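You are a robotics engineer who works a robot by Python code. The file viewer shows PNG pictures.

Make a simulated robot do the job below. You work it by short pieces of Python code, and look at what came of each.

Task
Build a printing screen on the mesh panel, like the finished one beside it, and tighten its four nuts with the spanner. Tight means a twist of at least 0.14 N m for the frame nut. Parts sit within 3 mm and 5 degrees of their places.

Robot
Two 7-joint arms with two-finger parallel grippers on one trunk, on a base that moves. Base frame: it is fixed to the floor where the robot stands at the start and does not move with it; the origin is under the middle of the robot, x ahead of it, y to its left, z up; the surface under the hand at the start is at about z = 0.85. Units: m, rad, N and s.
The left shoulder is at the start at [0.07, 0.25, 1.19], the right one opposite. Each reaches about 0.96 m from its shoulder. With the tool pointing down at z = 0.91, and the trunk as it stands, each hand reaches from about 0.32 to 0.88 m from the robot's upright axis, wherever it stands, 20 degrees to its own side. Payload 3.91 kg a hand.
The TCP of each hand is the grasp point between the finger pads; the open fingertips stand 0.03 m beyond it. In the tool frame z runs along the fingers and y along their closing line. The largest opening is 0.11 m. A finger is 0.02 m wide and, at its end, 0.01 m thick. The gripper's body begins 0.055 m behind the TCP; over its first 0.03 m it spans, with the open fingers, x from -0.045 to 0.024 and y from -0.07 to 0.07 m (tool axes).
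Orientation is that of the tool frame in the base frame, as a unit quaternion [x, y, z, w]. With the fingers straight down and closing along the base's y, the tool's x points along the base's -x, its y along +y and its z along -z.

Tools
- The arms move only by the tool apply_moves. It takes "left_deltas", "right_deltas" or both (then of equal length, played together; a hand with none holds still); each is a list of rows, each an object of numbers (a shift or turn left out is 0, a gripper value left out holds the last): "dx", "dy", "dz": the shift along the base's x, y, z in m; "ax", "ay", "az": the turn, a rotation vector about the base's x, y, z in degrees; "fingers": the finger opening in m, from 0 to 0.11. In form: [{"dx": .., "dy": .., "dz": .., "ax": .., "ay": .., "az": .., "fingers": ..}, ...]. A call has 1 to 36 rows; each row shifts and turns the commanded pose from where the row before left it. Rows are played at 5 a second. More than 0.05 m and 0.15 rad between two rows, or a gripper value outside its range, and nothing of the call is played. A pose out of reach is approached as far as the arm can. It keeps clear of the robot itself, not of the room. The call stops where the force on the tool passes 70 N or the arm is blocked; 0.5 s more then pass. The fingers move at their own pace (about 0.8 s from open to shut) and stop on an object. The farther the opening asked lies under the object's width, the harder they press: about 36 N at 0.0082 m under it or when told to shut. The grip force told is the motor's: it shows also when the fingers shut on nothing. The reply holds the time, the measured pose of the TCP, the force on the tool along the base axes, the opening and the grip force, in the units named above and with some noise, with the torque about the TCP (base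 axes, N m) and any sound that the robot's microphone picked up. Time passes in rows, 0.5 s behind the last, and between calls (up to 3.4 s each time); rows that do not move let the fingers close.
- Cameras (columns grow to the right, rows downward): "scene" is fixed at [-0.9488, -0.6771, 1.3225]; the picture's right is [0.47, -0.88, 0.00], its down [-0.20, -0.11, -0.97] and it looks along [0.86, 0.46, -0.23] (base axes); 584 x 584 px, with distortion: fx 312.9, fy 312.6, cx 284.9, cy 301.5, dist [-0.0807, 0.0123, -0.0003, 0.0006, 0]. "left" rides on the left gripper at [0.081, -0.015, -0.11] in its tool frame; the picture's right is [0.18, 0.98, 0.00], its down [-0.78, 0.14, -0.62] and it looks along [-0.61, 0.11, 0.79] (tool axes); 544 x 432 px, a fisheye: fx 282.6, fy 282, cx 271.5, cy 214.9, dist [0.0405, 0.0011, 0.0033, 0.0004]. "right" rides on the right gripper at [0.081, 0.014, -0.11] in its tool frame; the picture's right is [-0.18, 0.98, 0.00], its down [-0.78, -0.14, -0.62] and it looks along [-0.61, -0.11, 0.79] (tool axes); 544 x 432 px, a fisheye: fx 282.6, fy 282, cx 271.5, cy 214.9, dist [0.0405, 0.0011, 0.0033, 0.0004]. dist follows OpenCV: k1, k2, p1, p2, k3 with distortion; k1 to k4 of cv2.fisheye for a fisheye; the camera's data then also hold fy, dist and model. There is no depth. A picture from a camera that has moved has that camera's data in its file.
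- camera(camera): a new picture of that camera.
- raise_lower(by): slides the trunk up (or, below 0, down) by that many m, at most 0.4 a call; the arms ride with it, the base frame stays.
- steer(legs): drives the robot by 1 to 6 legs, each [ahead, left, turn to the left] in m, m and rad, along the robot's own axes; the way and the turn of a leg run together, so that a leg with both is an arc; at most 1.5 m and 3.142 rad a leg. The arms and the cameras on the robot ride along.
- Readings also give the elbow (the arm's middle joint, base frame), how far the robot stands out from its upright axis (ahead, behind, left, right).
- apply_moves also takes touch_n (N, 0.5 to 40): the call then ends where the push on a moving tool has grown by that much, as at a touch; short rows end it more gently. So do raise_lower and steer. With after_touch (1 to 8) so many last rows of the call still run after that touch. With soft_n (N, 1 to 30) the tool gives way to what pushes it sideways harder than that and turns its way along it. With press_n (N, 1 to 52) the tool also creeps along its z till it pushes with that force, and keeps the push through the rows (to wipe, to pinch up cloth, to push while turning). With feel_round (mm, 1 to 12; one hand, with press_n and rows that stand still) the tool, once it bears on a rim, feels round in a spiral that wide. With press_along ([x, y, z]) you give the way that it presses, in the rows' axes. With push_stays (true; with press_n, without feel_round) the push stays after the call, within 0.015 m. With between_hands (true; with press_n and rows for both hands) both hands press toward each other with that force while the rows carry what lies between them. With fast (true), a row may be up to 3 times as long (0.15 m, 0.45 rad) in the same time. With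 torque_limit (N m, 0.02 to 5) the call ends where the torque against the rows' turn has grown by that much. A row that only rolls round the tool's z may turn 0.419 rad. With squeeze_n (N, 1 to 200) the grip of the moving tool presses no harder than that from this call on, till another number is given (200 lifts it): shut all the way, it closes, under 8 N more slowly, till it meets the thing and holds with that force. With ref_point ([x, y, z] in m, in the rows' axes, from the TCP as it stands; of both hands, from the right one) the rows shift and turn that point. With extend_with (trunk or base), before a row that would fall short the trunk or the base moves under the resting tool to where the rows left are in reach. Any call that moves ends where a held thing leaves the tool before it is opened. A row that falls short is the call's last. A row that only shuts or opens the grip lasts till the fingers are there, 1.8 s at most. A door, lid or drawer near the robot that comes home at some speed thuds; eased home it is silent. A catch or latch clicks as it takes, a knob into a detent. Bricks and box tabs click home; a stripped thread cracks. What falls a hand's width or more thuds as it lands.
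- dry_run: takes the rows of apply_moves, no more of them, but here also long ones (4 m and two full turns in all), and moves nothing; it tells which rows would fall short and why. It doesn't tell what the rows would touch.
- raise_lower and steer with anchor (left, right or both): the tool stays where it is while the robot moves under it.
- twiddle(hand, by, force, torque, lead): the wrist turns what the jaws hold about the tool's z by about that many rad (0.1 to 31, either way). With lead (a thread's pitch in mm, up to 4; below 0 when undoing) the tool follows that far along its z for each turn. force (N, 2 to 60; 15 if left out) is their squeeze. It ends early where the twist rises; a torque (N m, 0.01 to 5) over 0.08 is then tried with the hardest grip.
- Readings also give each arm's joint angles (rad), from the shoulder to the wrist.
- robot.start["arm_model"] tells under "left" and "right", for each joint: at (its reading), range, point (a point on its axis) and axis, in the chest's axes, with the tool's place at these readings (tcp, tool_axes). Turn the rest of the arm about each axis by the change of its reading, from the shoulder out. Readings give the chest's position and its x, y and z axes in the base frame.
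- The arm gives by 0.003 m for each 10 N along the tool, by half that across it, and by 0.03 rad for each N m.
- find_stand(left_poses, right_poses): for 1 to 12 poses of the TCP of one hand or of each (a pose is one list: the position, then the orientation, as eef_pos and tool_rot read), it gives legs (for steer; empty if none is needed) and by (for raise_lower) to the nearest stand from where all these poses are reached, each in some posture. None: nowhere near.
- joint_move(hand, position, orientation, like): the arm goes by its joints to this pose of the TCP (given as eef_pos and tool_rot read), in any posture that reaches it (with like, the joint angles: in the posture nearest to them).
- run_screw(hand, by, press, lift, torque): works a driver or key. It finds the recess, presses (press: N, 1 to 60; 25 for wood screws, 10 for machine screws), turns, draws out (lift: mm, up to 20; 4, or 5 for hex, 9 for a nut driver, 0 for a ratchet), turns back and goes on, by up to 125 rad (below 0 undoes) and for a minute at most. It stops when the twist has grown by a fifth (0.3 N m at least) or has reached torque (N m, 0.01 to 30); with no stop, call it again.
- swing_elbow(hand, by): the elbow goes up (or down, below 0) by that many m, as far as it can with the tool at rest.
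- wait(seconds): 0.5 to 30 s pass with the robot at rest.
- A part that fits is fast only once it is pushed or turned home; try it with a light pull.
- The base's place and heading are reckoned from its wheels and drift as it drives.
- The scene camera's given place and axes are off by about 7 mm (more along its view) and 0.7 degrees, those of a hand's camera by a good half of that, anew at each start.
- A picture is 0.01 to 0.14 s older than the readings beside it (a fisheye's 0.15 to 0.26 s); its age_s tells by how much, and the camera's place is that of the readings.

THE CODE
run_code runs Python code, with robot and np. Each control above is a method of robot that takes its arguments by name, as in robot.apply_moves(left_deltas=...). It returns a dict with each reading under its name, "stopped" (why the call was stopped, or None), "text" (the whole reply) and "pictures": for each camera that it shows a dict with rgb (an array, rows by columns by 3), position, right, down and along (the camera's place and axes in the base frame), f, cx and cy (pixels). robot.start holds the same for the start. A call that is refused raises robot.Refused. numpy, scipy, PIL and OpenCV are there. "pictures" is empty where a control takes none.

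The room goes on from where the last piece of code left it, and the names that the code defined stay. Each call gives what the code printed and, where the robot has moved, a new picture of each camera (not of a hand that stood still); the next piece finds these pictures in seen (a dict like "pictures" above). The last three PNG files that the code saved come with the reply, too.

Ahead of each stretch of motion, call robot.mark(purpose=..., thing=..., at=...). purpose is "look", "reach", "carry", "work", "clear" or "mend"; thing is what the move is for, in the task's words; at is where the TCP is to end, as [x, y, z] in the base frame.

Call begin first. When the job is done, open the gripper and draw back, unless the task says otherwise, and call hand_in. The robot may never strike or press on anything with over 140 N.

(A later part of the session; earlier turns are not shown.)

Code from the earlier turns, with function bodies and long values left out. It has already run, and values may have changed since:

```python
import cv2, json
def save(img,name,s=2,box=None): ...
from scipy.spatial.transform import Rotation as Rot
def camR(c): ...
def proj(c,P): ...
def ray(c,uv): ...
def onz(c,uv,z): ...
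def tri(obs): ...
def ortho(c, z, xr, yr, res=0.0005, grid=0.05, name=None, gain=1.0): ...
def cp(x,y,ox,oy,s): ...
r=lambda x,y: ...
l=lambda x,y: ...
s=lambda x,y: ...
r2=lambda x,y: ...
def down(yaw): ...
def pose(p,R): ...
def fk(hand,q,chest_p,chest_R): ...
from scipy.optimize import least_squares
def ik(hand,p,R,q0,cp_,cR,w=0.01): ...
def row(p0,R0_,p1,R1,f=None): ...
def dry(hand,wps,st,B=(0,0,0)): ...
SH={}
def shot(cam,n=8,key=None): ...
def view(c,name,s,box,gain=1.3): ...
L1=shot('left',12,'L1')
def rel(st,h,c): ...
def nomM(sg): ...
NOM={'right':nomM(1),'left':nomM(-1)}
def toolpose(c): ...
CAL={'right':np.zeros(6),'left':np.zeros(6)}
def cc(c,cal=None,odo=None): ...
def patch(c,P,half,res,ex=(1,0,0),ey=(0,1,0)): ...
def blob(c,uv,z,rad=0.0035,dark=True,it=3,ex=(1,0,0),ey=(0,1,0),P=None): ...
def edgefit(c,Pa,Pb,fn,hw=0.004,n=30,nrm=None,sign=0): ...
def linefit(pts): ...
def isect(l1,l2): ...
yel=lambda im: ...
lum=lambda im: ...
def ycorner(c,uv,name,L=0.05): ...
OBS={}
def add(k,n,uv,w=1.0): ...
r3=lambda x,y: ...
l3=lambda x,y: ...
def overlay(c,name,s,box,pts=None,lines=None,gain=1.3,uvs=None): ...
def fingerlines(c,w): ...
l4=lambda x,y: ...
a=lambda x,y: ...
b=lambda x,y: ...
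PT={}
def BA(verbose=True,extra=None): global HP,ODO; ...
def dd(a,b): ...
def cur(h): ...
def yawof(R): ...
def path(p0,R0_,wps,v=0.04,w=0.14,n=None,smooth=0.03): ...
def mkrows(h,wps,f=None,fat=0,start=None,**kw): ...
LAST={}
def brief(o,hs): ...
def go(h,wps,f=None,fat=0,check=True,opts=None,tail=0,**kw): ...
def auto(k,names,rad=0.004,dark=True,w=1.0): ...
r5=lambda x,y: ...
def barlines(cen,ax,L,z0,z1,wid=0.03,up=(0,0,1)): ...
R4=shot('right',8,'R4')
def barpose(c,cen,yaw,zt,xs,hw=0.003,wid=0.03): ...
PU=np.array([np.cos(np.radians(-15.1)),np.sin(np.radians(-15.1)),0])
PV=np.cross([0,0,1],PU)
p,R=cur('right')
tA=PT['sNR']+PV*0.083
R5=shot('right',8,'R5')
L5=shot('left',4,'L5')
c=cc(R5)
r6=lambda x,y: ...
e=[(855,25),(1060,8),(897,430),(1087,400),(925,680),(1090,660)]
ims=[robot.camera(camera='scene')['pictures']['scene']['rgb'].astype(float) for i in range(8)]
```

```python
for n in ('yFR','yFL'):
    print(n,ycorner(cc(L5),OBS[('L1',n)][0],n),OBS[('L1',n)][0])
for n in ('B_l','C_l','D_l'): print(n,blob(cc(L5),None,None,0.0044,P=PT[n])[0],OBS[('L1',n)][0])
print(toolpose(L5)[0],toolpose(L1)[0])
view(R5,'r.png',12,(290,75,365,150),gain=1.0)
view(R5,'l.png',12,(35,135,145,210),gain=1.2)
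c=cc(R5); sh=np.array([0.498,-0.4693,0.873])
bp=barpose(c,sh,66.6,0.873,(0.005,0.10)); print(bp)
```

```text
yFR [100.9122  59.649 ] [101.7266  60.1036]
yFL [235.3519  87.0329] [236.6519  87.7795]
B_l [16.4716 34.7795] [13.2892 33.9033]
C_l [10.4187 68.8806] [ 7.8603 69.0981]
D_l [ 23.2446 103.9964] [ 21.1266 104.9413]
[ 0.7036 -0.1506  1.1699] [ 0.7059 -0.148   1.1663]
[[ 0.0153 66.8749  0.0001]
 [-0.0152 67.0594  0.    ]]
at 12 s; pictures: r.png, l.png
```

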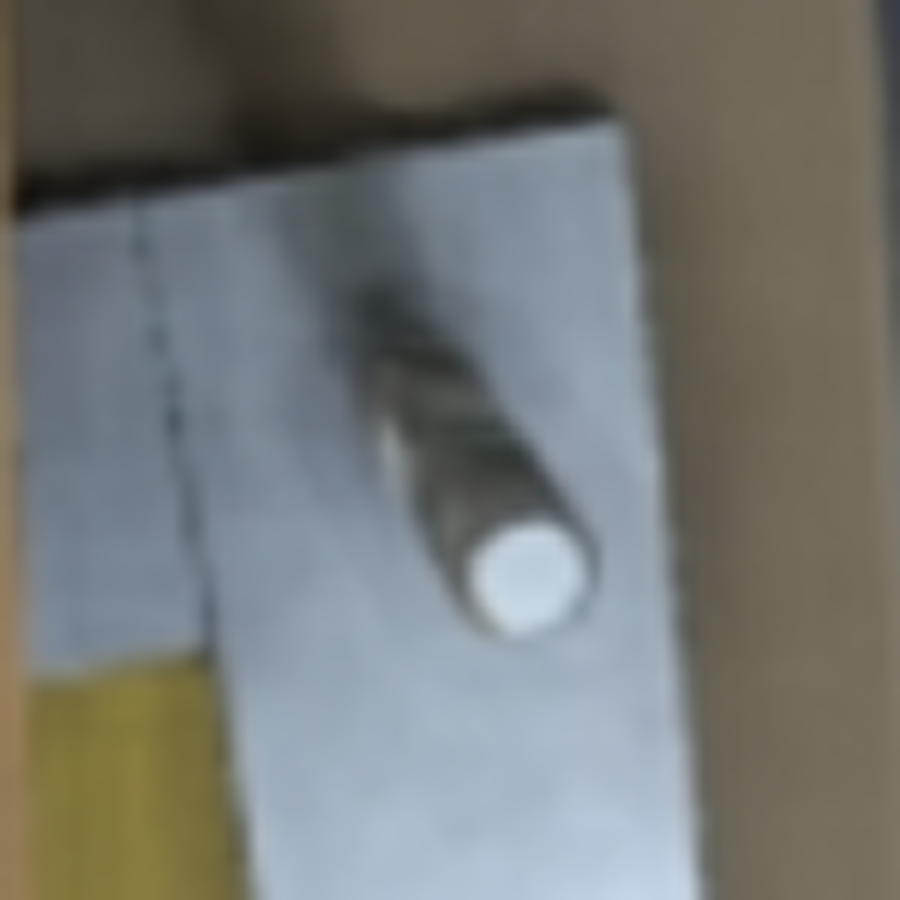

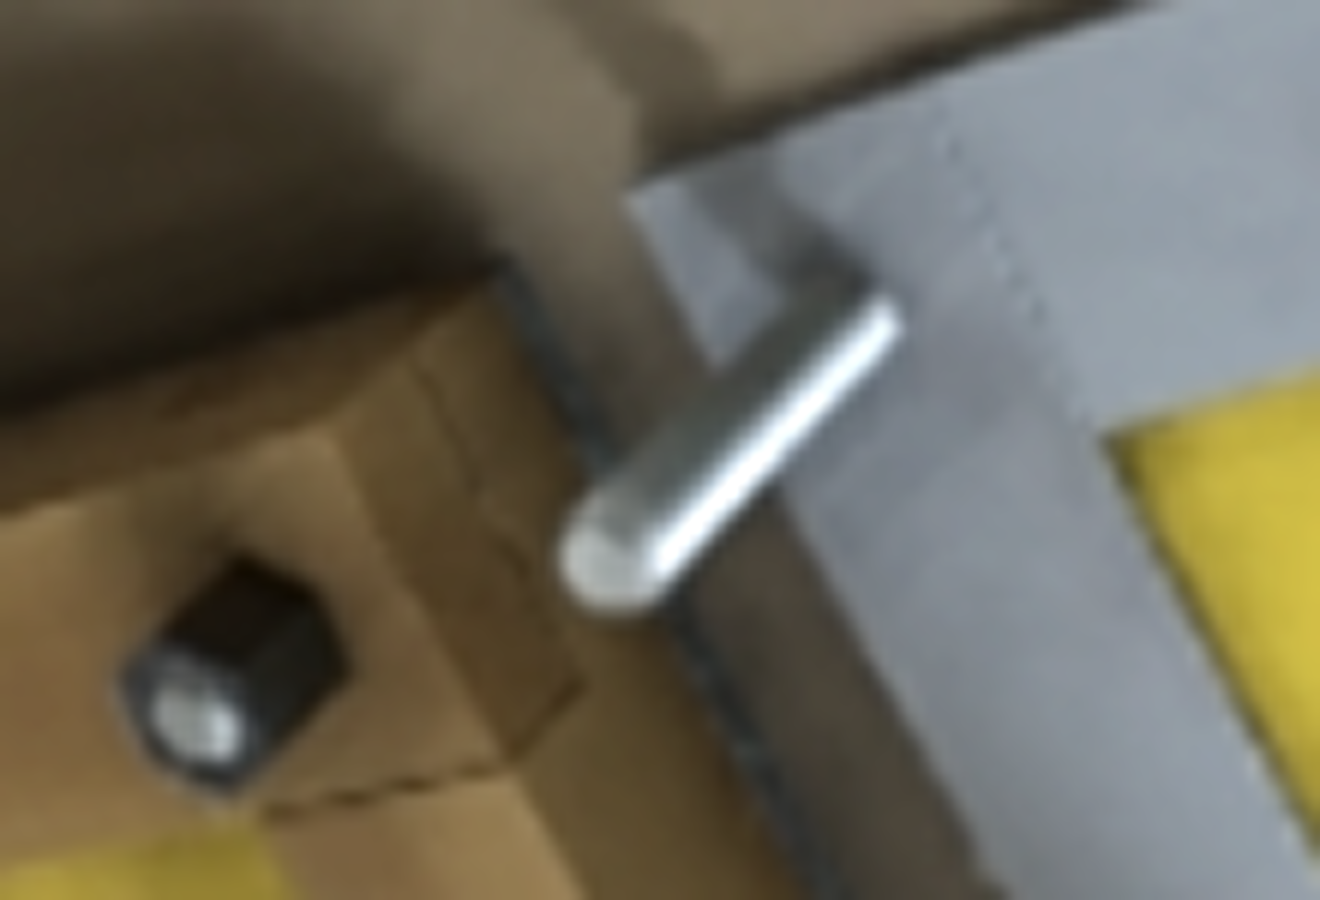

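```python
ZP=0.8495; HS=0.036
PC=(PT['yNR']+PT['yFL']+PT['yNL']+PT['yFR'])/4; PC[2]=ZP; PZ=np.array([0,0,1.])
def pw(u,v,z=0): return PC+PU*u+PV*v+PZ*z
STUD={'NR':(-.095,-.125),'NL':(-.095,.125),'FR':(.095,-.125),'FL':(.095,.125)}
def boxpts(o,R,lo,hi,n=6):
    g=[np.linspace(lo[i],hi[i],n) for i in range(3)]; G=np.array(np.meshgrid(*g)).reshape(3,-1).T
    return np.array(o)+G@np.array(R).T
PR=np.c_[PU,PV,PZ]
def occl(c,w,boxes=(),dil=3,studs=True):
    m=np.zeros((432,544),np.uint8); p,R=c['tool']
    body={'right':[(95,322),(108,282),(280,262),(440,240),(470,290),(505,380),(490,432),(70,432),(72,380)],'left':[(58,292),(88,232),(270,254),(452,274),(482,330),(508,400),(490,432),(20,432),(12,380)]}[c['cam']]
    cv2.fillPoly(m,[np.array(body,np.int32)],1)
    B_=list(boxes)
    for sg in (1,-1):
        ys=sorted([sg*w/2,sg*(w/2+0.012)]); B_.append(boxpts(p,R,(-.011,ys[0],-.06),(.011,ys[1],.031)))
        ys=sorted([sg*w/2,sg*(w/2+0.019)]); B_.append(boxpts(p,R,(-.011,ys[0],-.06),(.011,ys[1],.003)))
    if studs: B_+=[boxpts(pw(*s_),PR,(-.005,-.005,0),(.005,.005,HS)) for s_ in STUD.values()]
    for P in B_:
        # split long boxes so that the hull follows the fisheye's bend
        P=np.array(P); ax=np.linalg.svd(P-P.mean(0))[2][0]; t=(P-P.mean(0))@ax; e=np.linspace(t.min(),t.max(),4)
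        for i in range(3):
            Q=P[(t>=e[i]-(e[1]-e[0])*0.4)&(t<=e[i+1]+(e[1]-e[0])*0.4)]
            if len(Q)>2: cv2.fillConvexPoly(m,cv2.convexHull(np.round(np.clip(proj(c,Q),-2000,2000)).astype(np.int32)),1)
    Y,X=np.mgrid[:432,:544]; m[np.hypot(X-271.5,Y-215)>312]=1
    return cv2.dilate(m,np.ones((2*dil+1,2*dil+1),np.uint8))
def moved(c,x):
    """camera and tool after a small rigid correction about the TCP"""
    p,R=c['tool']; dR=Rot.from_rotvec(x[3:]).as_matrix(); d=dict(c)
    d['position']=p+x[:3]+dR@(c['position']-p); d['right'],d['down'],d['along']=camR(c)@dR.T; d['tool']=(p+x[:3],dR@R); return d
def cam(c):
    d=cc(c); d['tool']=toolpose(c); return d
blue=lambda im: im[...,2]
def samples(c,segs,mask,hw=5,step=0.004,minc=12):
    out=[]
    for si,(Pa,Pb,nn,fn,sign) in enumerate(segs):
        Pa=np.array(Pa);Pb=np.array(Pb); L=np.linalg.norm(Pb-Pa); d=(Pb-Pa)/L
        for t in np.arange(step/2,L,step):
            P=Pa+d*t; uv,u2,u3=proj(c,[P,P+d*0.001,P+np.array(nn)*0.001]); tg=(u2-uv); tl=np.linalg.norm(tg); tg/=tl; nr=np.array([-tg[1],tg[0]]); nr*=np.sign(nr@(u3-uv))
            s=np.arange(-hw,hw+.01,0.25); G=uv+s[:,None,None]*nr+np.linspace(-1,1,5)[None,:,None]*tg*min(tl*step*500,3)
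            if G[...,0].min()<1 or G[...,1].min()<1 or G[...,0].max()>542 or G[...,1].max()>430: continue
            if mask is not None and mask[G[...,1].astype(int),G[...,0].astype(int)].any(): continue
            v=fn(cv2.remap(c['rgbf'],G[...,0].astype(np.float32),G[...,1].astype(np.float32),cv2.INTER_CUBIC)).mean(1)
            gr=np.gradient(v)*4; gr=np.abs(gr) if sign==0 else gr*sign; k=gr.argmax()
            if gr[k]<minc/2.5 or k<3 or k>len(s)-4: continue
            w=np.maximum(gr-0.4*gr[k],0); a=b=k
            while a>0 and w[a-1]>0:a-=1
            while b<len(s)-1 and w[b+1]>0:b+=1
            out.append((P,uv+nr*(w[a:b+1]*s[a:b+1]).sum()/w[a:b+1].sum(),nr,si))
    return out
def panelsegs():
    S=[]
    for sg in (1,-1):
        S.append((pw(sg*.11,-.137),pw(sg*.11,.137),-sg*PU,blue,1)); S.append((pw(sg*.08,-.107),pw(sg*.08,.107),sg*PU,blue,1))
        S.append((pw(-.107,sg*.14),pw(.107,sg*.14),-sg*PV,blue,1)); S.append((pw(-.077,sg*.11),pw(.077,sg*.11),sg*PV,blue,1))
    return S
def track(c,w,segs=None,boxes=lambda c:[],pts=(),name=None,sp=0.002,sr=0.004,hws=(8,4,3),quiet=False):
    c0=cam(c) if 'tool' not in c else c; segs=panelsegs() if segs is None else segs; x=np.zeros(7)
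    for hw in hws:
        d=moved(c0,x[:6]); sm=samples(d,segs,occl(d,w,boxes(d)),hw)
        P=np.array([t[0] for t in sm]); U=np.array([t[1] for t in sm]); N=np.array([t[2] for t in sm])
        def f(x):
            d=moved(c0,x[:6]); e=((proj(d,P)-U)*N).sum(1)+x[6]
            return np.r_[e/0.4,x[:3]/sp,x[3:6]/sr,x[6]/0.2,np.ravel([(proj(d,a)[0]-b)/0.15 for a,b in pts])]
        s=least_squares(f,x,loss='cauchy',x_scale=[1e-3]*6+[1]); x=s.x
    d=moved(c0,x[:6]); e=((proj(d,P)-U)*N).sum(1)+x[6]; si=np.array([t[3] for t in sm]); sd=np.sqrt(np.diag(np.linalg.inv(s.jac.T@s.jac)))
    if not quiet: print('track: n',len(e),'med',np.round(np.median(np.abs(e)),2),'corr mm/mrad',np.round(x[:6]*1e3,1),'sd',np.round(sd[:6]*1e3,2),'bias',round(x[6],2),{int(i):(int((si==i).sum()),round(float(np.median(e[si==i])),2)) for i in set(si)})
    if name: overlay(d,name,3,(0,0,544,330),lines=[[t[0],t[1]] for t in segs],uvs=U,pts=[pw(*s_,HS) for s_ in STUD.values()],gain=1.1)
    return d
def inpanel(P): return PR.T@(np.array(P)-PC)
def axes(yaw): a=np.array([np.cos(np.radians(yaw)),np.sin(np.radians(yaw)),0]); return np.c_[a,np.cross(PZ,a),PZ]
lying=boxpts([0.498,-0.4693,0.85],axes(67),(-.03,-.017,0),(.25,.017,.025),10)
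T5=track(R5,0.0156,boxes=lambda c:[lying],name='r.png')
for n,uv in (('NR',cp(527,579,290,75,12)),('FR',cp(605,556,35,135,12))):
    print(n,[inpanel(onz(T5,uv,ZP+h)[0]) for h in (0.034,0.036,0.038)])
for k in ('R0','R1','L0','L1'): track(SH[k],0.11,hws=(4,3))
```

```text
track: n 166 med 0.07 corr mm/mrad [ 3.2  3.2 -0.4 -0.9  9.8 -3.2] sd [0.38 0.25 0.36 2.26 2.96 0.84] bias 0.09 {0: (30, 0.04), 1: (31, 0.03), 4: (34, -0.01), 5: (5, -0.06), 6: (40, -0.04), 7: (26, -0.05)}
NR [array([-0.0952, -0.1236,  0.034 ]), array([-0.0949, -0.1244,  0.036 ]), array([-0.0945, -0.1251,  0.038 ])]
FR [array([ 0.0972, -0.1247,  0.034 ]), array([ 0.0953, -0.1255,  0.036 ]), array([ 0.0934, -0.1262,  0.038 ])]
track: n 226 med 0.11 corr mm/mrad [-1.6  0.2 -1.1  2.7 -4.6 -0.5] sd [0.82 0.51 1.75 2.67 2.87 1.12] bias 0.13 {0: (3, -0.45), 1: (10, -0.01), 2: (38, -0.1), 3: (38, -0.11), 4: (58, 0.08), 5: (49, 0.12), 6: (18, -0.02), 7: (12, -0.07)}
track: n 220 med 0.07 corr mm/mrad [-0.2  0.  -1.1  0.8 -0.9 -1.9] sd [0.92 0.87 1.17 3.02 2.29 1.42] bias 0.08 {0: (47, 0.04), 1: (53, 0.08), 4: (13, -0.04), 5: (26, -0.03), 6: (42, -0.02), 7: (39, -0.03)}
track: n 313 med 0.11 corr mm/mrad [-0.3 -1.1  0.2  1.  -1.1  0.9] sd [0.53 0.51 0.97 1.97 1.6  0.92] bias 0.19 {0: (36, -0.12), 1: (43, -0.08), 2: (24, 0.09), 3: (23, 0.07), 4: (58, -0.05), 5: (52, -0.03), 6: (39, 0.06), 7: (38, 0.08)}
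track: n 222 med 0.13 corr mm/mrad [-1.3 -0.7  0.2  4.  -4.9  0.6] sd [2.14 1.15 1.17 3.85 6.11 1.29] bias 0.16 {0: (55, -0.09), 1: (54, -0.14), 2: (36, 0.08), 3: (32, 0.11), 6: (23, 0.06), 7: (22, 0.16)}
at 12 s; pictures: r.png
```

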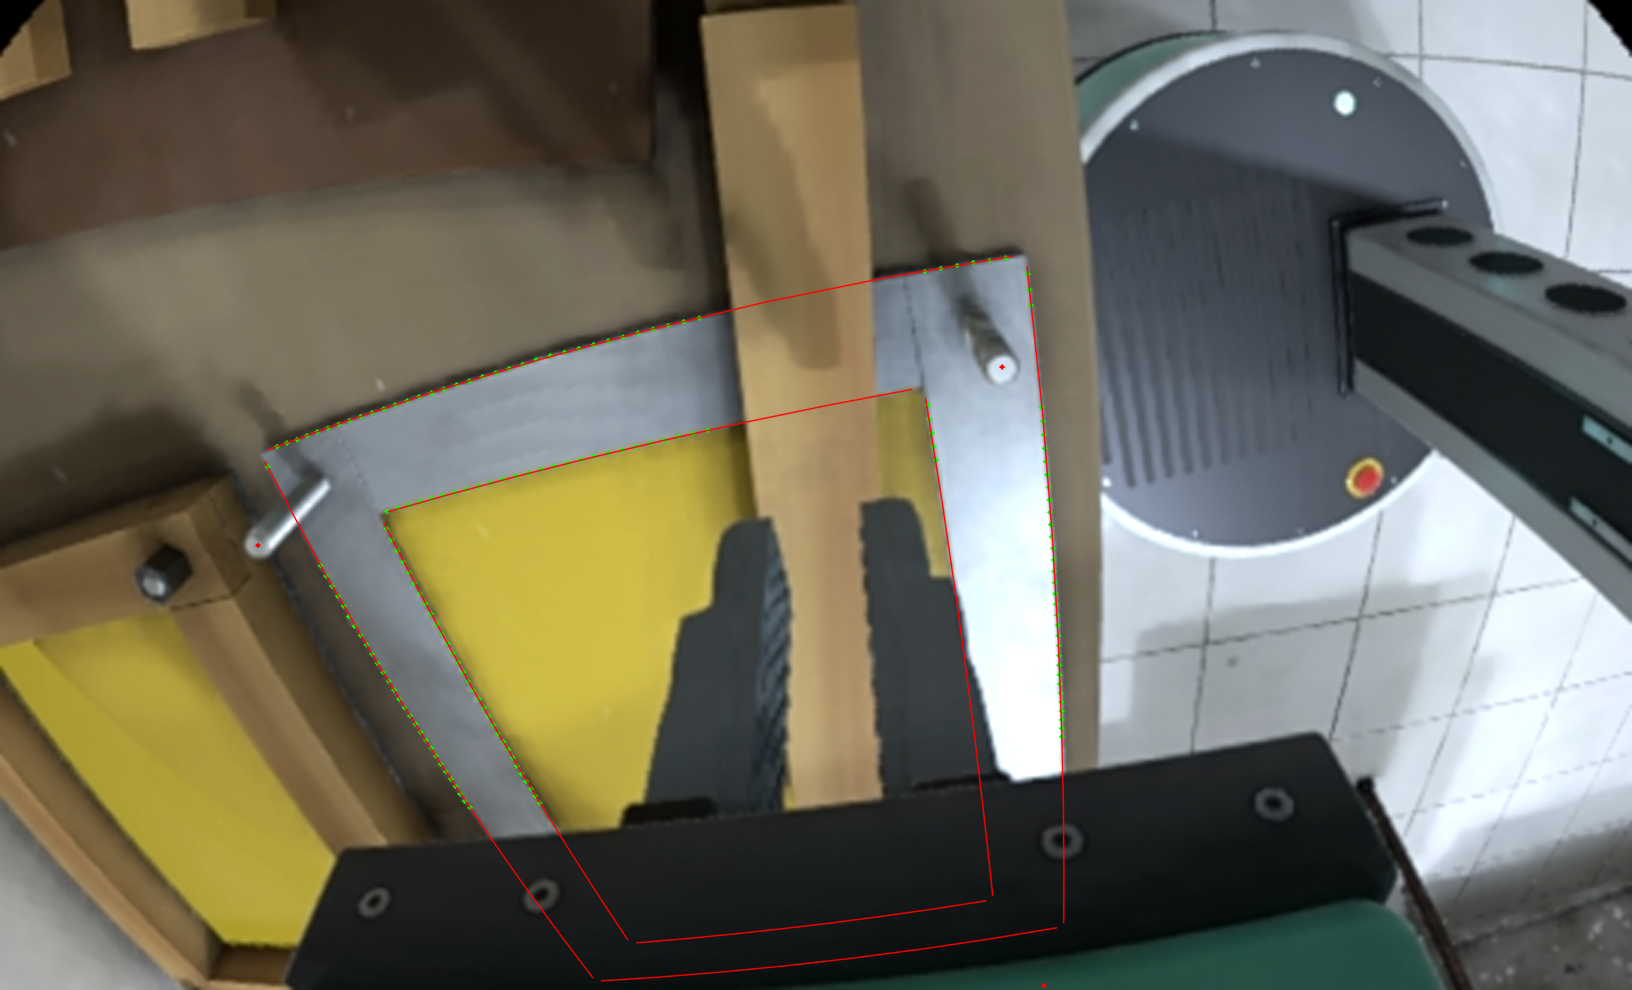

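```python
T5=track(R5,0.0156,boxes=lambda c:[lying],pts=[(pw(*STUD['NR'],HS),cp(527,579,290,75,12)),(pw(*STUD['FR'],HS),cp(605,556,35,135,12))])
sh=onz(T5,[r6(855,25),r6(1060,8)],ZP+0.024).mean(0)
bp=barpose(T5,sh,67,ZP+0.024,(0.005,0.10)); print(sh,bp)
yw=bp[:,1].mean(); Ax=axes(yw); g=sh+Ax[:,0]*0.092+Ax[:,1]*bp[:,0].mean(); g[2]=ZP+0.0335
print('stud rel. to grip',Ax.T@(pw(*STUD['NR'])-g),g,T5['tool'][0])
p,R=cur('right'); st=(T5['tool'][0],Rot.from_euler('z',yawof(Rot.from_matrix(T5['tool'][1]))[0]-yawof(R)[0],degrees=True)*R)
robot.mark(purpose='mend',thing='fallen long frame bar',at=[float(a) for a in g])
rows=mkrows('right',[(g+[0,0,0.045],down(yw)),(g,down(yw))],f=0.042,start=st,v=0.013,smooth=0.008); print(len(rows))
o=robot.apply_moves(right_deltas=rows,touch_n=10); brief(o,['right'])
```

```text
track: n 166 med 0.07 corr mm/mrad [ 3.   3.3 -0.6 -1.2  8.2 -3.2] sd [0.25 0.19 0.31 2.03 2.18 0.65] bias 0.09 {0: (30, 0.05), 1: (31, 0.04), 4: (34, -0.01), 5: (5, -0.11), 6: (40, -0.05), 7: (26, -0.05)}
[ 0.5001 -0.4658  0.8735] [[ 0.0152 66.6839  0.0001]
 [-0.0152 66.9198  0.    ]]
stud rel. to grip [-0.0176  0.0411 -0.0335] [ 0.5364 -0.3812  0.883 ] [ 0.5375 -0.3729  0.9456]
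7
t 15.3 stopped: None
   right joints allow a turn about the tool's z of [3.316, -2.793]
  right pose [ 0.5345 -0.3841  0.8844] ypr [66.79  0.01 -0.15] read [0.5341, -0.3831, 0.8829] F [0.0, -0.5, 1.7] T [0.0, 0.0, 0.0] w 0.042 g 0.0
   q [0.78, 1.021, -1.03, 2.272, 1.169, -1.693, -0.194] elbow [0.309, -0.6777, 1.0405]
at 15 s; pictures: scene, right
```

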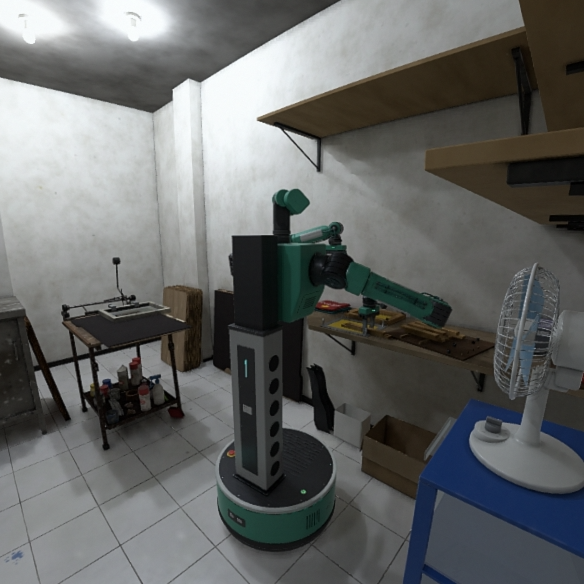

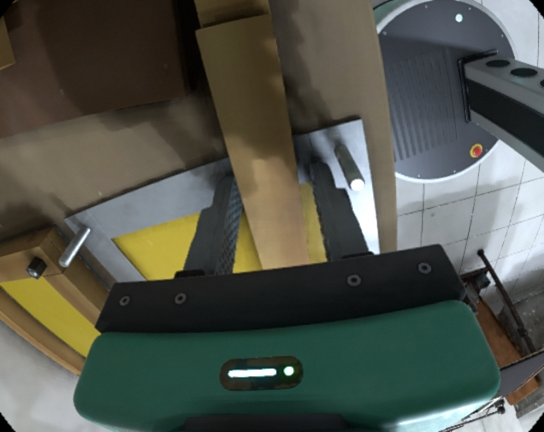

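```python
robot.mark(purpose='mend',thing='fallen long frame bar',at=[0.536,-0.381,0.935])
o=robot.apply_moves(right_deltas=[{'fingers':0.0}]); brief(o,['right'])
R6=shot('right',8,'R6')
def studpt(c,n,rad=0.003):
    uv,d=blob(c,None,None,rad,False,P=pw(*STUD[n],HS)); return (pw(*STUD[n],HS),uv)
T6=track(R6,0.03,boxes=lambda c:[lying])
def toolcam(c):
    """camera expressed in its own tool frame"""
    d=dict(c); t,M=NOM[c['cam']]; cal=CAL[c['cam']]; d['position']=t+cal[:3]; d['right'],d['down'],d['along']=M@Rot.from_rotvec(cal[3:]).as_matrix().T; d['tool']=(np.zeros(3),np.eye(3)); return d
red=lambda im: im[...,0]
def barinhand(c,xs,zt,extra=(),hole=None,x0=None,name=None,fn=red,sz=0.0005,sp=0.004,sign=0):
    """bar's top face in the tool frame. xs: tool x of the shoulder edge. returns dx,dy,dz,pitch,yaw"""
    d=toolcam(c); x=np.zeros(6) if x0 is None else np.array(x0,float)
    def T(P,x): return (np.atleast_2d(P)-[0,0,zt])@Rot.from_rotvec([0,x[3],x[4]]).as_matrix().T+[0,0,zt]+x[:3]
    base=[((0.018,sg*.015,zt),(xs-0.003,sg*.015,zt),(0,sg,0),fn,sign) for sg in (1,-1)]+[((-0.045,sg*.015,zt),(-0.018,sg*.015,zt),(0,sg,0),fn,sign) for sg in (1,-1)]+[((xs,-.012,zt),(xs,.012,zt),(1,0,0),fn,0)]+list(extra)
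    for hw in (7,4,3):
        segs=[(T(a,x)[0],T(b,x)[0],n_,f_,s_) for a,b,n_,f_,s_ in base]; sm=samples(d,segs,occl(d,0.03,studs=False,dil=1),hw,step=0.002,minc=8)
        Pw=np.array([t[0] for t in sm]); P=(Pw-x[:3]-[0,0,zt])@Rot.from_rotvec([0,x[3],x[4]]).as_matrix()+[0,0,zt]; U=np.array([t[1] for t in sm]); N=np.array([t[2] for t in sm])
        def f(x):
            e=((proj(d,T(P,x))-U)*N).sum(1)+x[5]
            return np.r_[e/0.4,x[2]/sz,x[3]/sp,x[5]/0.3,x[0]/0.01,[] if hole is None else (proj(d,T(hole[0],x))[0]-hole[1])/0.1]
        s=least_squares(f,x,loss='cauchy',x_scale=[1e-3]*5+[1]); x=s.x
    e=((proj(d,T(P,x))-U)*N).sum(1)+x[5]; si=np.array([t[3] for t in sm])
    print('bar in hand mm/mrad',np.round(x[:5]*1e3,2),'bias',round(x[5],2),{int(i):(int((si==i).sum()),round(float(np.median(np.abs(e[si==i]))),2)) for i in set(si)})
    if name: overlay(d,name,4,(150,0,390,280),lines=[[T(t[0],x)[0],T(t[1],x)[0]] for t in base],uvs=U)
    return lambda P: T(P,x)
p,R=T6['tool']; ztA=p[2]-(ZP+0.024); print(p,yawof(Rot.from_matrix(R)),ztA)
bA=barinhand(R6,0.090,ztA)
p,R=cur('right')
o=go('right',[(p+[0,0,0.052],R)],v=0.013,tail=3)
```

```text
t 16.1 stopped: None
   left_mean force [0.1, 0.25, 0.19]
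   right_mean force [-0.03, 0.23, 0.59]
   right joints allow a turn about the tool's z of [3.316, -2.793]
  right pose [ 0.5351 -0.3844  0.8836] ypr [66.85  0.22 -0.04] read [0.5345, -0.3832, 0.883] F [-0.9, 0.3, 0.3] T [-0.02, -0.01, 0.04] w 0.0289 g 36.0
   q [0.782, 1.021, -1.028, 2.271, 1.173, -1.693, -0.195] elbow [0.309, -0.6777, 1.0405]
track: n 92 med 0.07 corr mm/mrad [-1.6  0.5 -0.5  2.7  0.6  0.8] sd [0.21 0.21 0.39 5.46 3.23 1.23] bias 0.04 {0: (8, 0.12), 1: (9, 0.12), 4: (16, -0.02), 6: (40, -0.02), 7: (19, -0.06)}
[ 0.5335 -0.3839  0.883 ] [66.8987  0.2571  0.1161] 0.0095363544679129
bar in hand mm/mrad [-0.96 -0.57 -0.05 21.96  4.42] bias 0.02 {0: (29, 0.08), 1: (30, 0.06), 3: (8, 0.01), 4: (12, 0.09)}
t 18.0 stopped: None
   left_mean force [0.05, 0.01, -0.03]
   right_mean force [-0.34, -0.29, -0.84]
   right joints allow a turn about the tool's z of [3.142, -2.793]
  right pose [ 0.5341 -0.3852  0.9367] ypr [66.81  0.17 -0.08] read [0.5355, -0.3838, 0.9341] F [0.5, 0.2, -0.6] T [-0.02, 0.02, 0.0] w 0.0289 g 36.2
   q [0.866, 1.023, -0.967, 2.309, 1.293, -1.784, -0.164] elbow [0.3206, -0.6785, 1.0555]
at 18 s; pictures: scene, right
```

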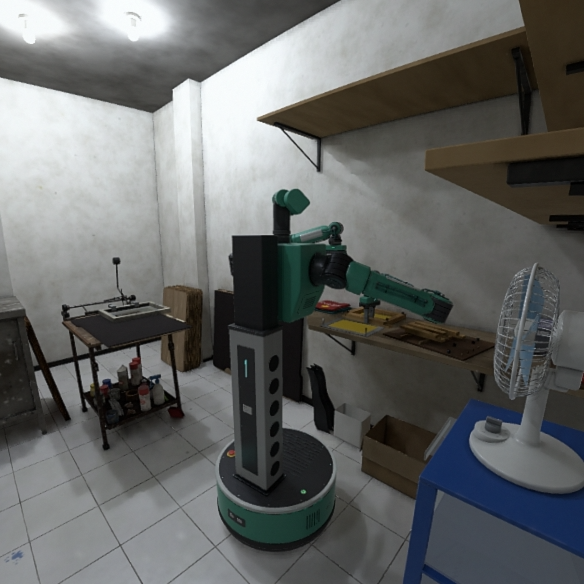

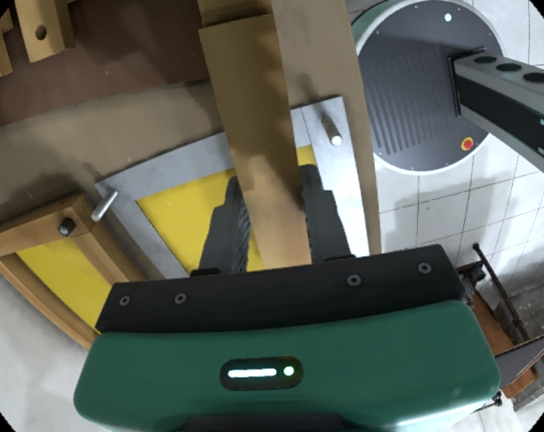

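```python
R7=shot('right',12,'R7')
bA6=barinhand(R6,0.090,ztA,sp=0.05); bA=barinhand(R7,0.090,ztA,sp=0.05,name='r.png')
def heldbox(x0,x1,zt): return lambda c:[boxpts(*c['tool'],(x0,-.0165,zt-.003),(x1,.0165,zt+.026),10)]
T7=track(R7,0.03,boxes=heldbox(-.165,.125,ztA))
pts=[studpt(T7,'NR')]; print(pts[0][1]-proj(T7,pts[0][0]))
T7=track(R7,0.03,boxes=heldbox(-.165,.125,ztA),pts=pts,name='l.png')
print(T7['tool'][0],yawof(Rot.from_matrix(T7['tool'][1])))
ims=[robot.camera(camera='scene')['pictures']['scene']['rgb'].astype(float) for i in range(8)]
save(np.clip(np.mean(ims,0)*1.8,0,255).astype(np.uint8),'s.png',12,(315,285,425,345))
```

```text
bar in hand mm/mrad [-0.96 -0.58 -0.01 23.79  4.8 ] bias 0.0 {0: (29, 0.07), 1: (30, 0.06), 3: (8, 0.02), 4: (12, 0.1)}
bar in hand mm/mrad [-0.88 -0.55  0.08 19.41  2.16] bias -0.18 {0: (30, 0.09), 1: (29, 0.08), 3: (8, 0.08), 4: (12, 0.06)}
track: n 122 med 0.06 corr mm/mrad [-0.   0.5 -2.1  7.5  3.5  1.7] sd [0.45 0.38 0.48 3.95 3.81 1.22] bias 0.07 {0: (21, 0.08), 1: (20, 0.05), 4: (22, 0.01), 5: (1, -0.25), 6: (37, -0.02), 7: (21, -0.04)}
[[0.2649 0.482 ]]
track: n 122 med 0.06 corr mm/mrad [-0.   0.2 -2.2 11.2  3.   2.3] sd [0.26 0.26 0.38 3.4  2.58 0.82] bias 0.07 {0: (21, 0.04), 1: (20, 0.05), 4: (22, -0.02), 5: (1, -0.21), 6: (37, -0.02), 7: (21, -0.04)}
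[ 0.5341 -0.3849  0.9345] [66.9468  0.3449  0.5649]
at 18 s; pictures: r.png, l.png, s.png
```

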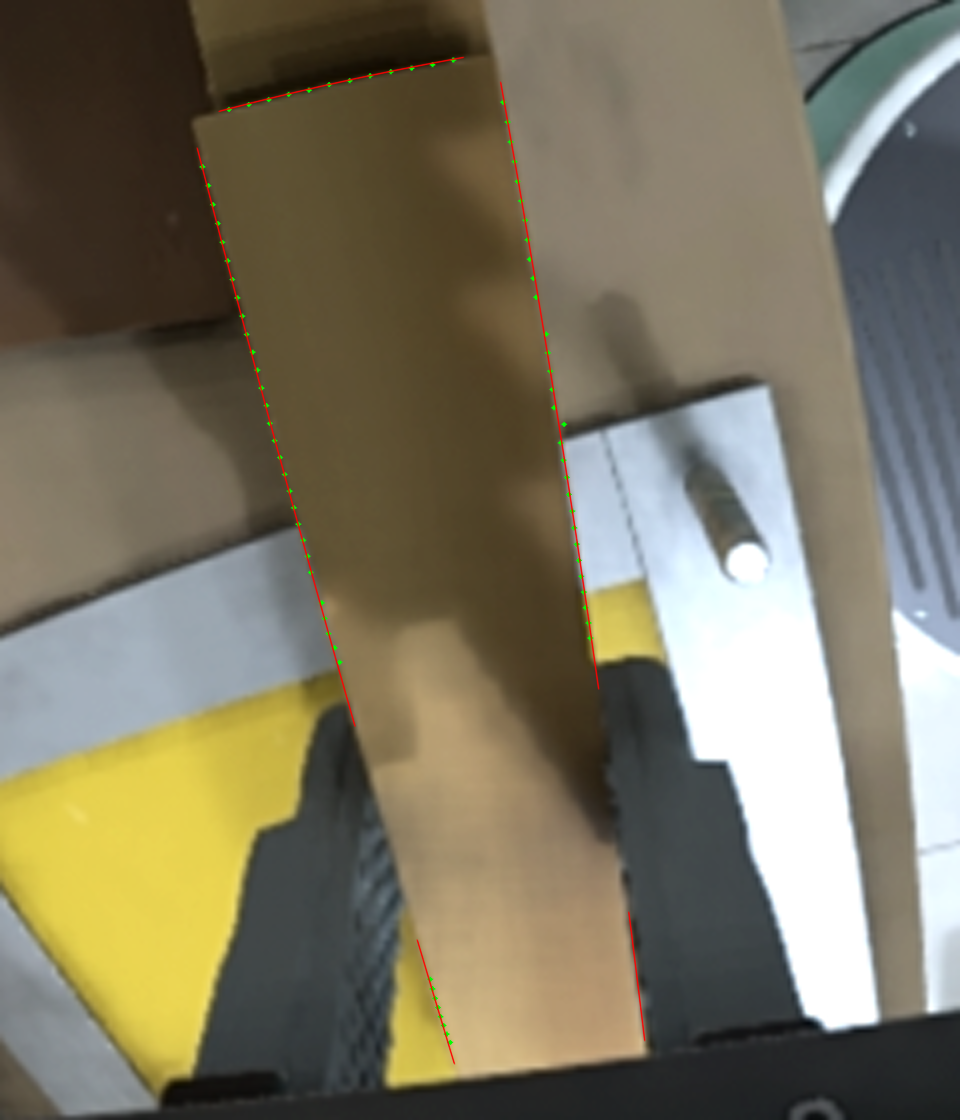

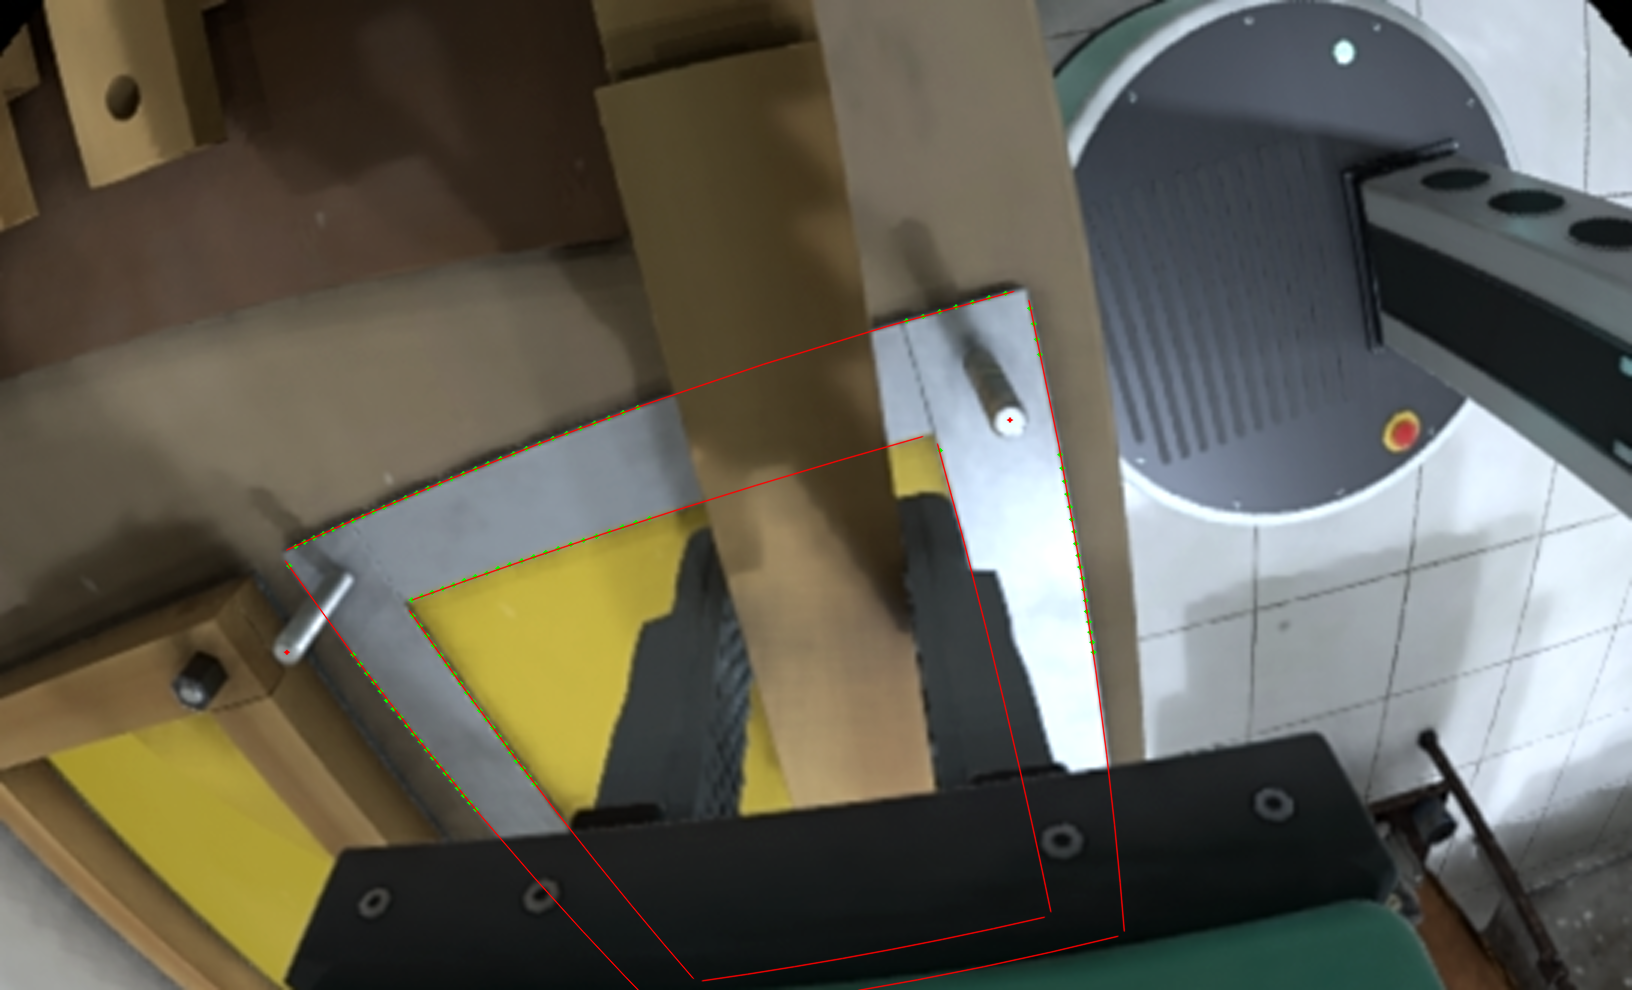

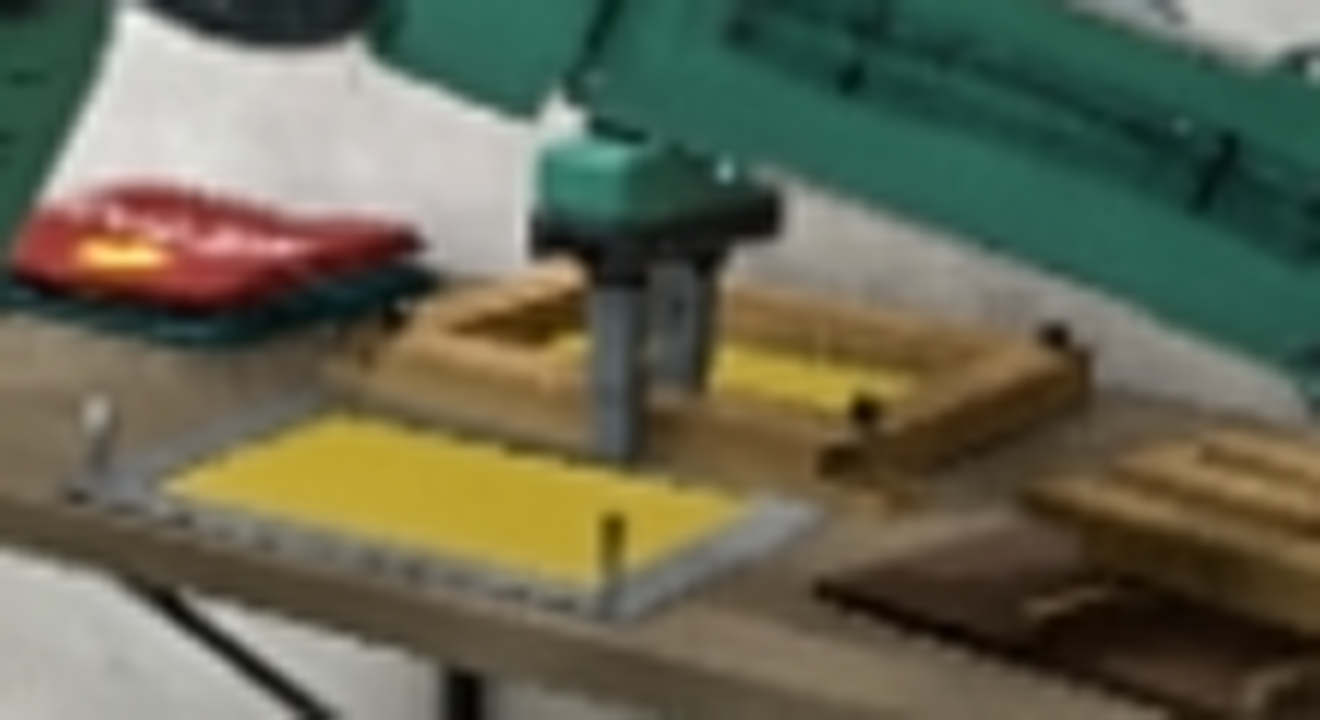

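```python
_=barinhand(R4,0.068,0.0103,sp=0.05)
# shelf front edge as an extra line
for T_,vr in ((T5,(-0.2,-0.02)),(T7,(-0.2,-0.02)),(T6,(-0.2,-0.04))):
    E=edgefit(T_,pw(-0.128,vr[0],-0.003),pw(-0.128,vr[1],-0.003),blue,hw=0.008,n=20); m,d,e=linefit(E); d=d*np.sign(d@PV)
    print(inpanel(m),PR.T@d,e)
def barframe(b,xc,zt):
    o_=b([xc,0,zt])[0]; X=b([xc+1,0,zt])[0]-o_; Y=b([xc,1,zt])[0]-o_; return o_,np.c_[X,Y,np.cross(X,Y)]
def bartarget(bf,cen,xdir):
    Rw=np.c_[xdir,np.cross(-PZ,xdir),-PZ]; R=Rw@bf[1].T; return cen-R@bf[0],Rot.from_matrix(R)
def est(T_,c,wt=0.3):
    """tool pose: position and yaw from the picture, tilt mostly from the readings"""
    Rt=Rot.from_matrix(T_['tool'][1]); Rc=Rot.from_matrix(toolpose(c)[1]); v=(Rt*Rc.inv()).as_rotvec()*[wt,wt,1]
    return T_['tool'][0],Rot.from_rotvec(v)*Rc
bfA=barframe(bA,-0.020,ztA)
tp,tR=bartarget(bfA,pw(-.095,0,HS+0.006+0.024),-PV); print(tp,yawof(tR))
robot.mark(purpose='carry',thing='near long frame bar',at=[float(tp[0]),float(tp[1]),0.884])
st=est(T7,R7)
o=go('right',[(tp+[0,0,0.008]-PV*0.02,tR),(tp,tR)],start=st,v=0.022,smooth=0.01,tail=1)
```

```text
bar in hand mm/mrad [-0.31 -0.47  0.05  6.87 -1.61] bias -0.06 {0: (20, 0.1), 1: (21, 0.06), 3: (9, 0.02), 4: (11, 0.14)}
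[-0.1264 -0.098  -0.003 ] [ 0.0192  0.9998 -0.    ] 0.0001336563634133017
[-0.1265 -0.0985 -0.003 ] [ 0.0215  0.9998 -0.    ] 0.0004616645265847012
[-0.1263 -0.1067 -0.003 ] [0.0199 0.9998 0.    ] 8.418284622128452e-05
[ 0.5182 -0.2807  0.9251] [75.0266 -0.2885  1.0739]
t 19.8 stopped: None
   right joints allow a turn about the tool's z of [2.967, -2.967]
  right pose [ 0.5188 -0.2794  0.9261] ypr [74.67 -0.45  0.9 ] read [0.5197, -0.2806, 0.9258] F [-1.0, 0.1, -0.3] T [0.01, 0.01, 0.0] w 0.0289 g 36.3
   q [1.0, 0.782, -1.196, 2.361, 1.244, -1.796, 0.014] elbow [0.408, -0.625, 1.0355]
at 20 s; pictures: scene, right
```

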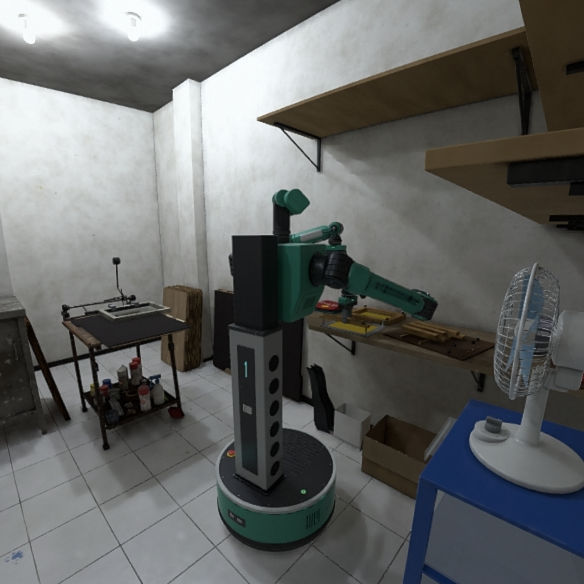

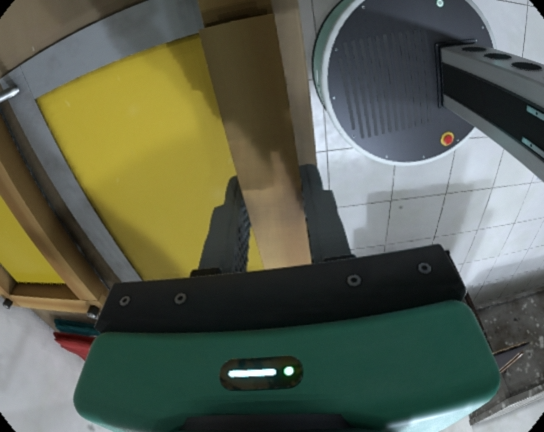

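```python
R8=shot('right',12,'R8')
SHELF=(pw(-0.1264+0.0195*(-0.1),-0.2,-0.003),pw(-0.1264+0.0195*0.2,0.1,-0.003),-PU,blue,1)
bA8=barinhand(R8,0.090,ztA,sp=0.05)
def report(T_,b,holes,zt):
    p,R=T_['tool']
    for n,x in holes.items():
        h=inpanel(p+R@b([x,0,zt+0.024])[0]); print('  ',n,'hole-stud mm (u,v) %.2f %.2f, bottom over tip %.1f'%((h[0]-STUD[n][0])*1e3,(h[1]-STUD[n][1])*1e3,(h[2]-HS)*1e3))
for sg in (panelsegs(),panelsegs()+[SHELF]):
    T8=track(R8,0.03,segs=sg,boxes=heldbox(-.165,.125,ztA),name='r.png'); print(yawof(Rot.from_matrix(T8['tool'][1])))
    report(T8,bA,{'NR':0.105,'NL':-0.145},ztA); report(T8,bA8,{'NR':0.105,'NL':-0.145},ztA)
```

```text
bar in hand mm/mrad [-0.97 -0.68 -0.07 -3.04  3.1 ] bias 0.16 {0: (31, 0.15), 1: (30, 0.11), 3: (8, 0.36), 4: (12, 0.05)}
track: n 169 med 0.04 corr mm/mrad [-1.2 -1.2  0.7  3.5  1.3 -0.1] sd [1.55 0.5  1.02 1.45 3.39 0.98] bias -0.04 {0: (52, 0.01), 1: (50, 0.01), 6: (33, -0.02), 7: (34, -0.04)}
[74.6679 -0.3772  1.1057]
   NR hole-stud mm (u,v) -1.18 0.00, bottom over tip 7.5
   NL hole-stud mm (u,v) 0.39 -0.00, bottom over tip 7.8
   NR hole-stud mm (u,v) -1.15 0.66, bottom over tip 5.3
   NL hole-stud mm (u,v) 0.65 0.58, bottom over tip 11.2
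track: n 195 med 0.06 corr mm/mrad [-0.6 -1.5  0.4  4.1  2.3  0.3] sd [0.29 0.18 0.52 1.44 2.85 0.84] bias 0.01 {0: (52, 0.02), 1: (50, 0.01), 6: (33, -0.04), 7: (34, -0.05), 8: (26, -0.01)}
[74.6906 -0.3197  1.14  ]
   NR hole-stud mm (u,v) -0.56 -0.10, bottom over tip 7.2
   NL hole-stud mm (u,v) 0.91 -0.10, bottom over tip 7.6
   NR hole-stud mm (u,v) -0.53 0.56, bottom over tip 5.0
   NL hole-stud mm (u,v) 1.17 0.48, bottom over tip 11.0
at 20 s; pictures: r.png
```

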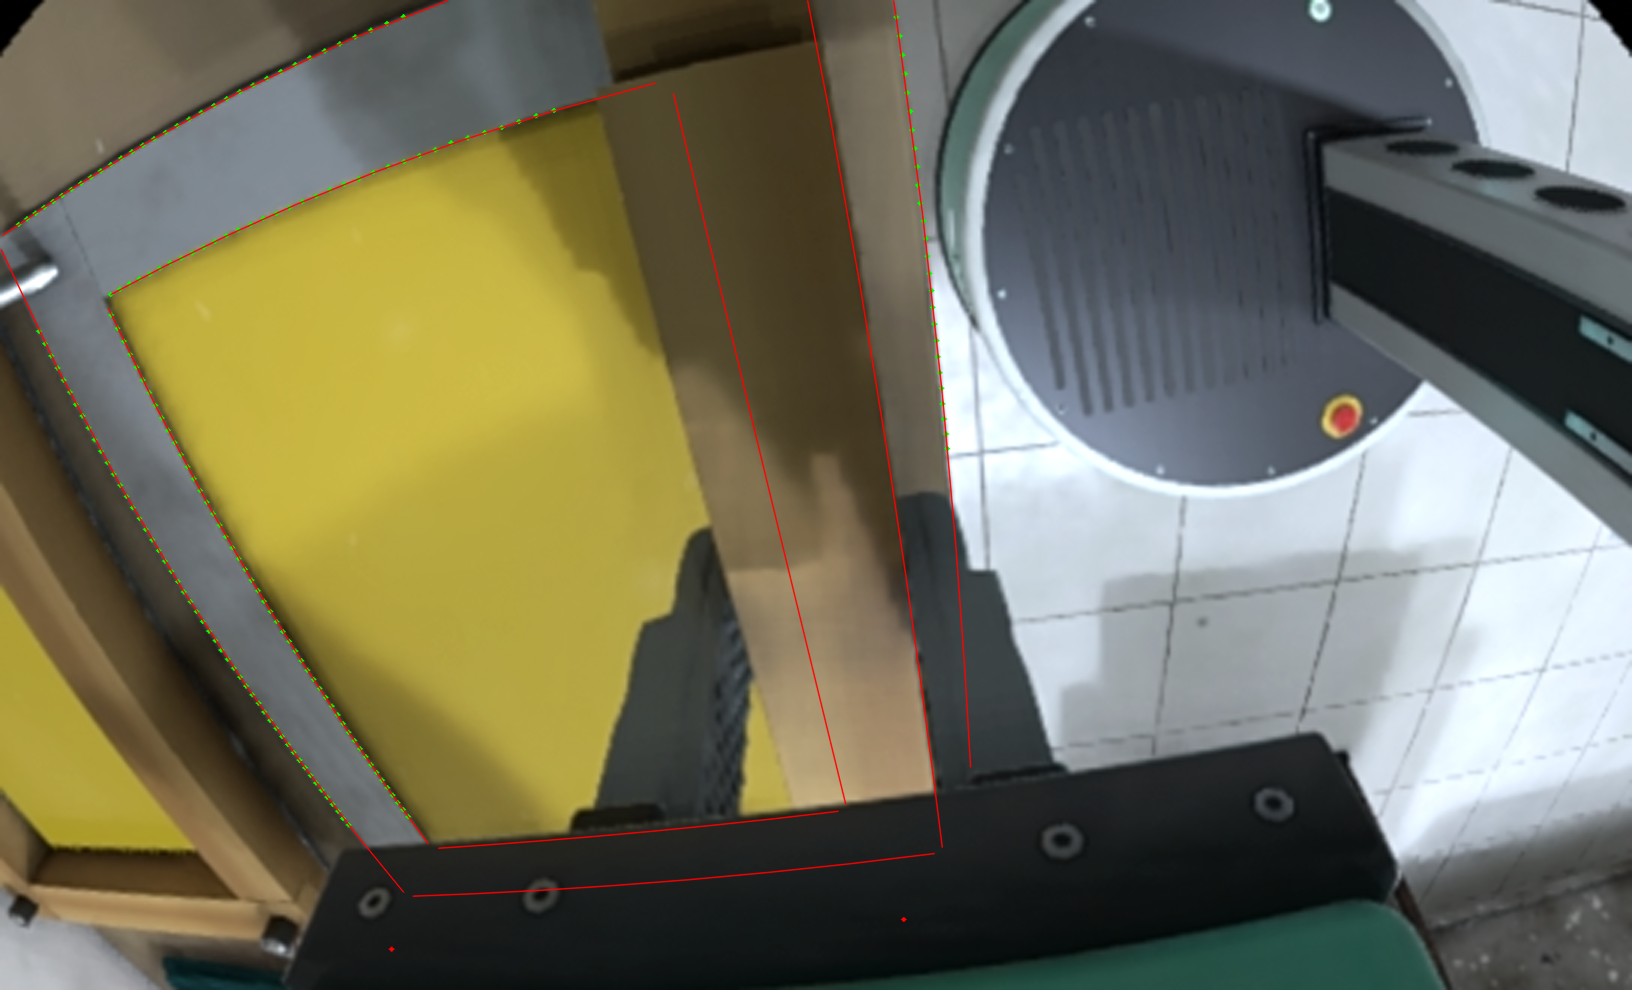

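```python
def drow(d=(0,0,0),a=(0,0,0),f=None):
    o=dict(dx=float(d[0]),dy=float(d[1]),dz=float(d[2]),ax=float(a[0]),ay=float(a[1]),az=float(a[2]))
    if f is not None: o['fingers']=float(f)
    return o
robot.mark(purpose='carry',thing='near long frame bar',at=[float(tp[0]),float(tp[1]),0.883])
rows=[drow(-PU*0.0001-PV*0.0002+[0,0,-0.002],(0,0,0.36))]+[drow((0,0,-0.002))]*5+[drow((0,0,-0.004))]*7+[drow((0,0,-0.002))]*3
o=robot.apply_moves(right_deltas=rows,touch_n=5); brief(o,['right'])
```

```text
t 23.7 stopped: stopped in row 16 (right hand): the force on the tool changed by as much as was asked; the commanded pose now lies on the row's line, as far along as the tool got
   right joints allow a turn about the tool's z of [3.142, -3.142]
   stopped in row 16 (right hand) the force on the tool changed by as much as was asked; the commanded pose now lies on the row's line, as far along as the tool got
  right pose [ 0.519  -0.2801  0.8838] ypr [75.3  -0.47  0.37] read [0.5202, -0.2794, 0.8828] F [0.7, 0.4, 0.0] T [-0.12, 0.02, 0.04] w 0.0289 g 36.3
   q [0.932, 0.789, -1.257, 2.328, 1.129, -1.74, -0.03] elbow [0.3906, -0.6263, 1.0173]
at 24 s; pictures: scene, right
```

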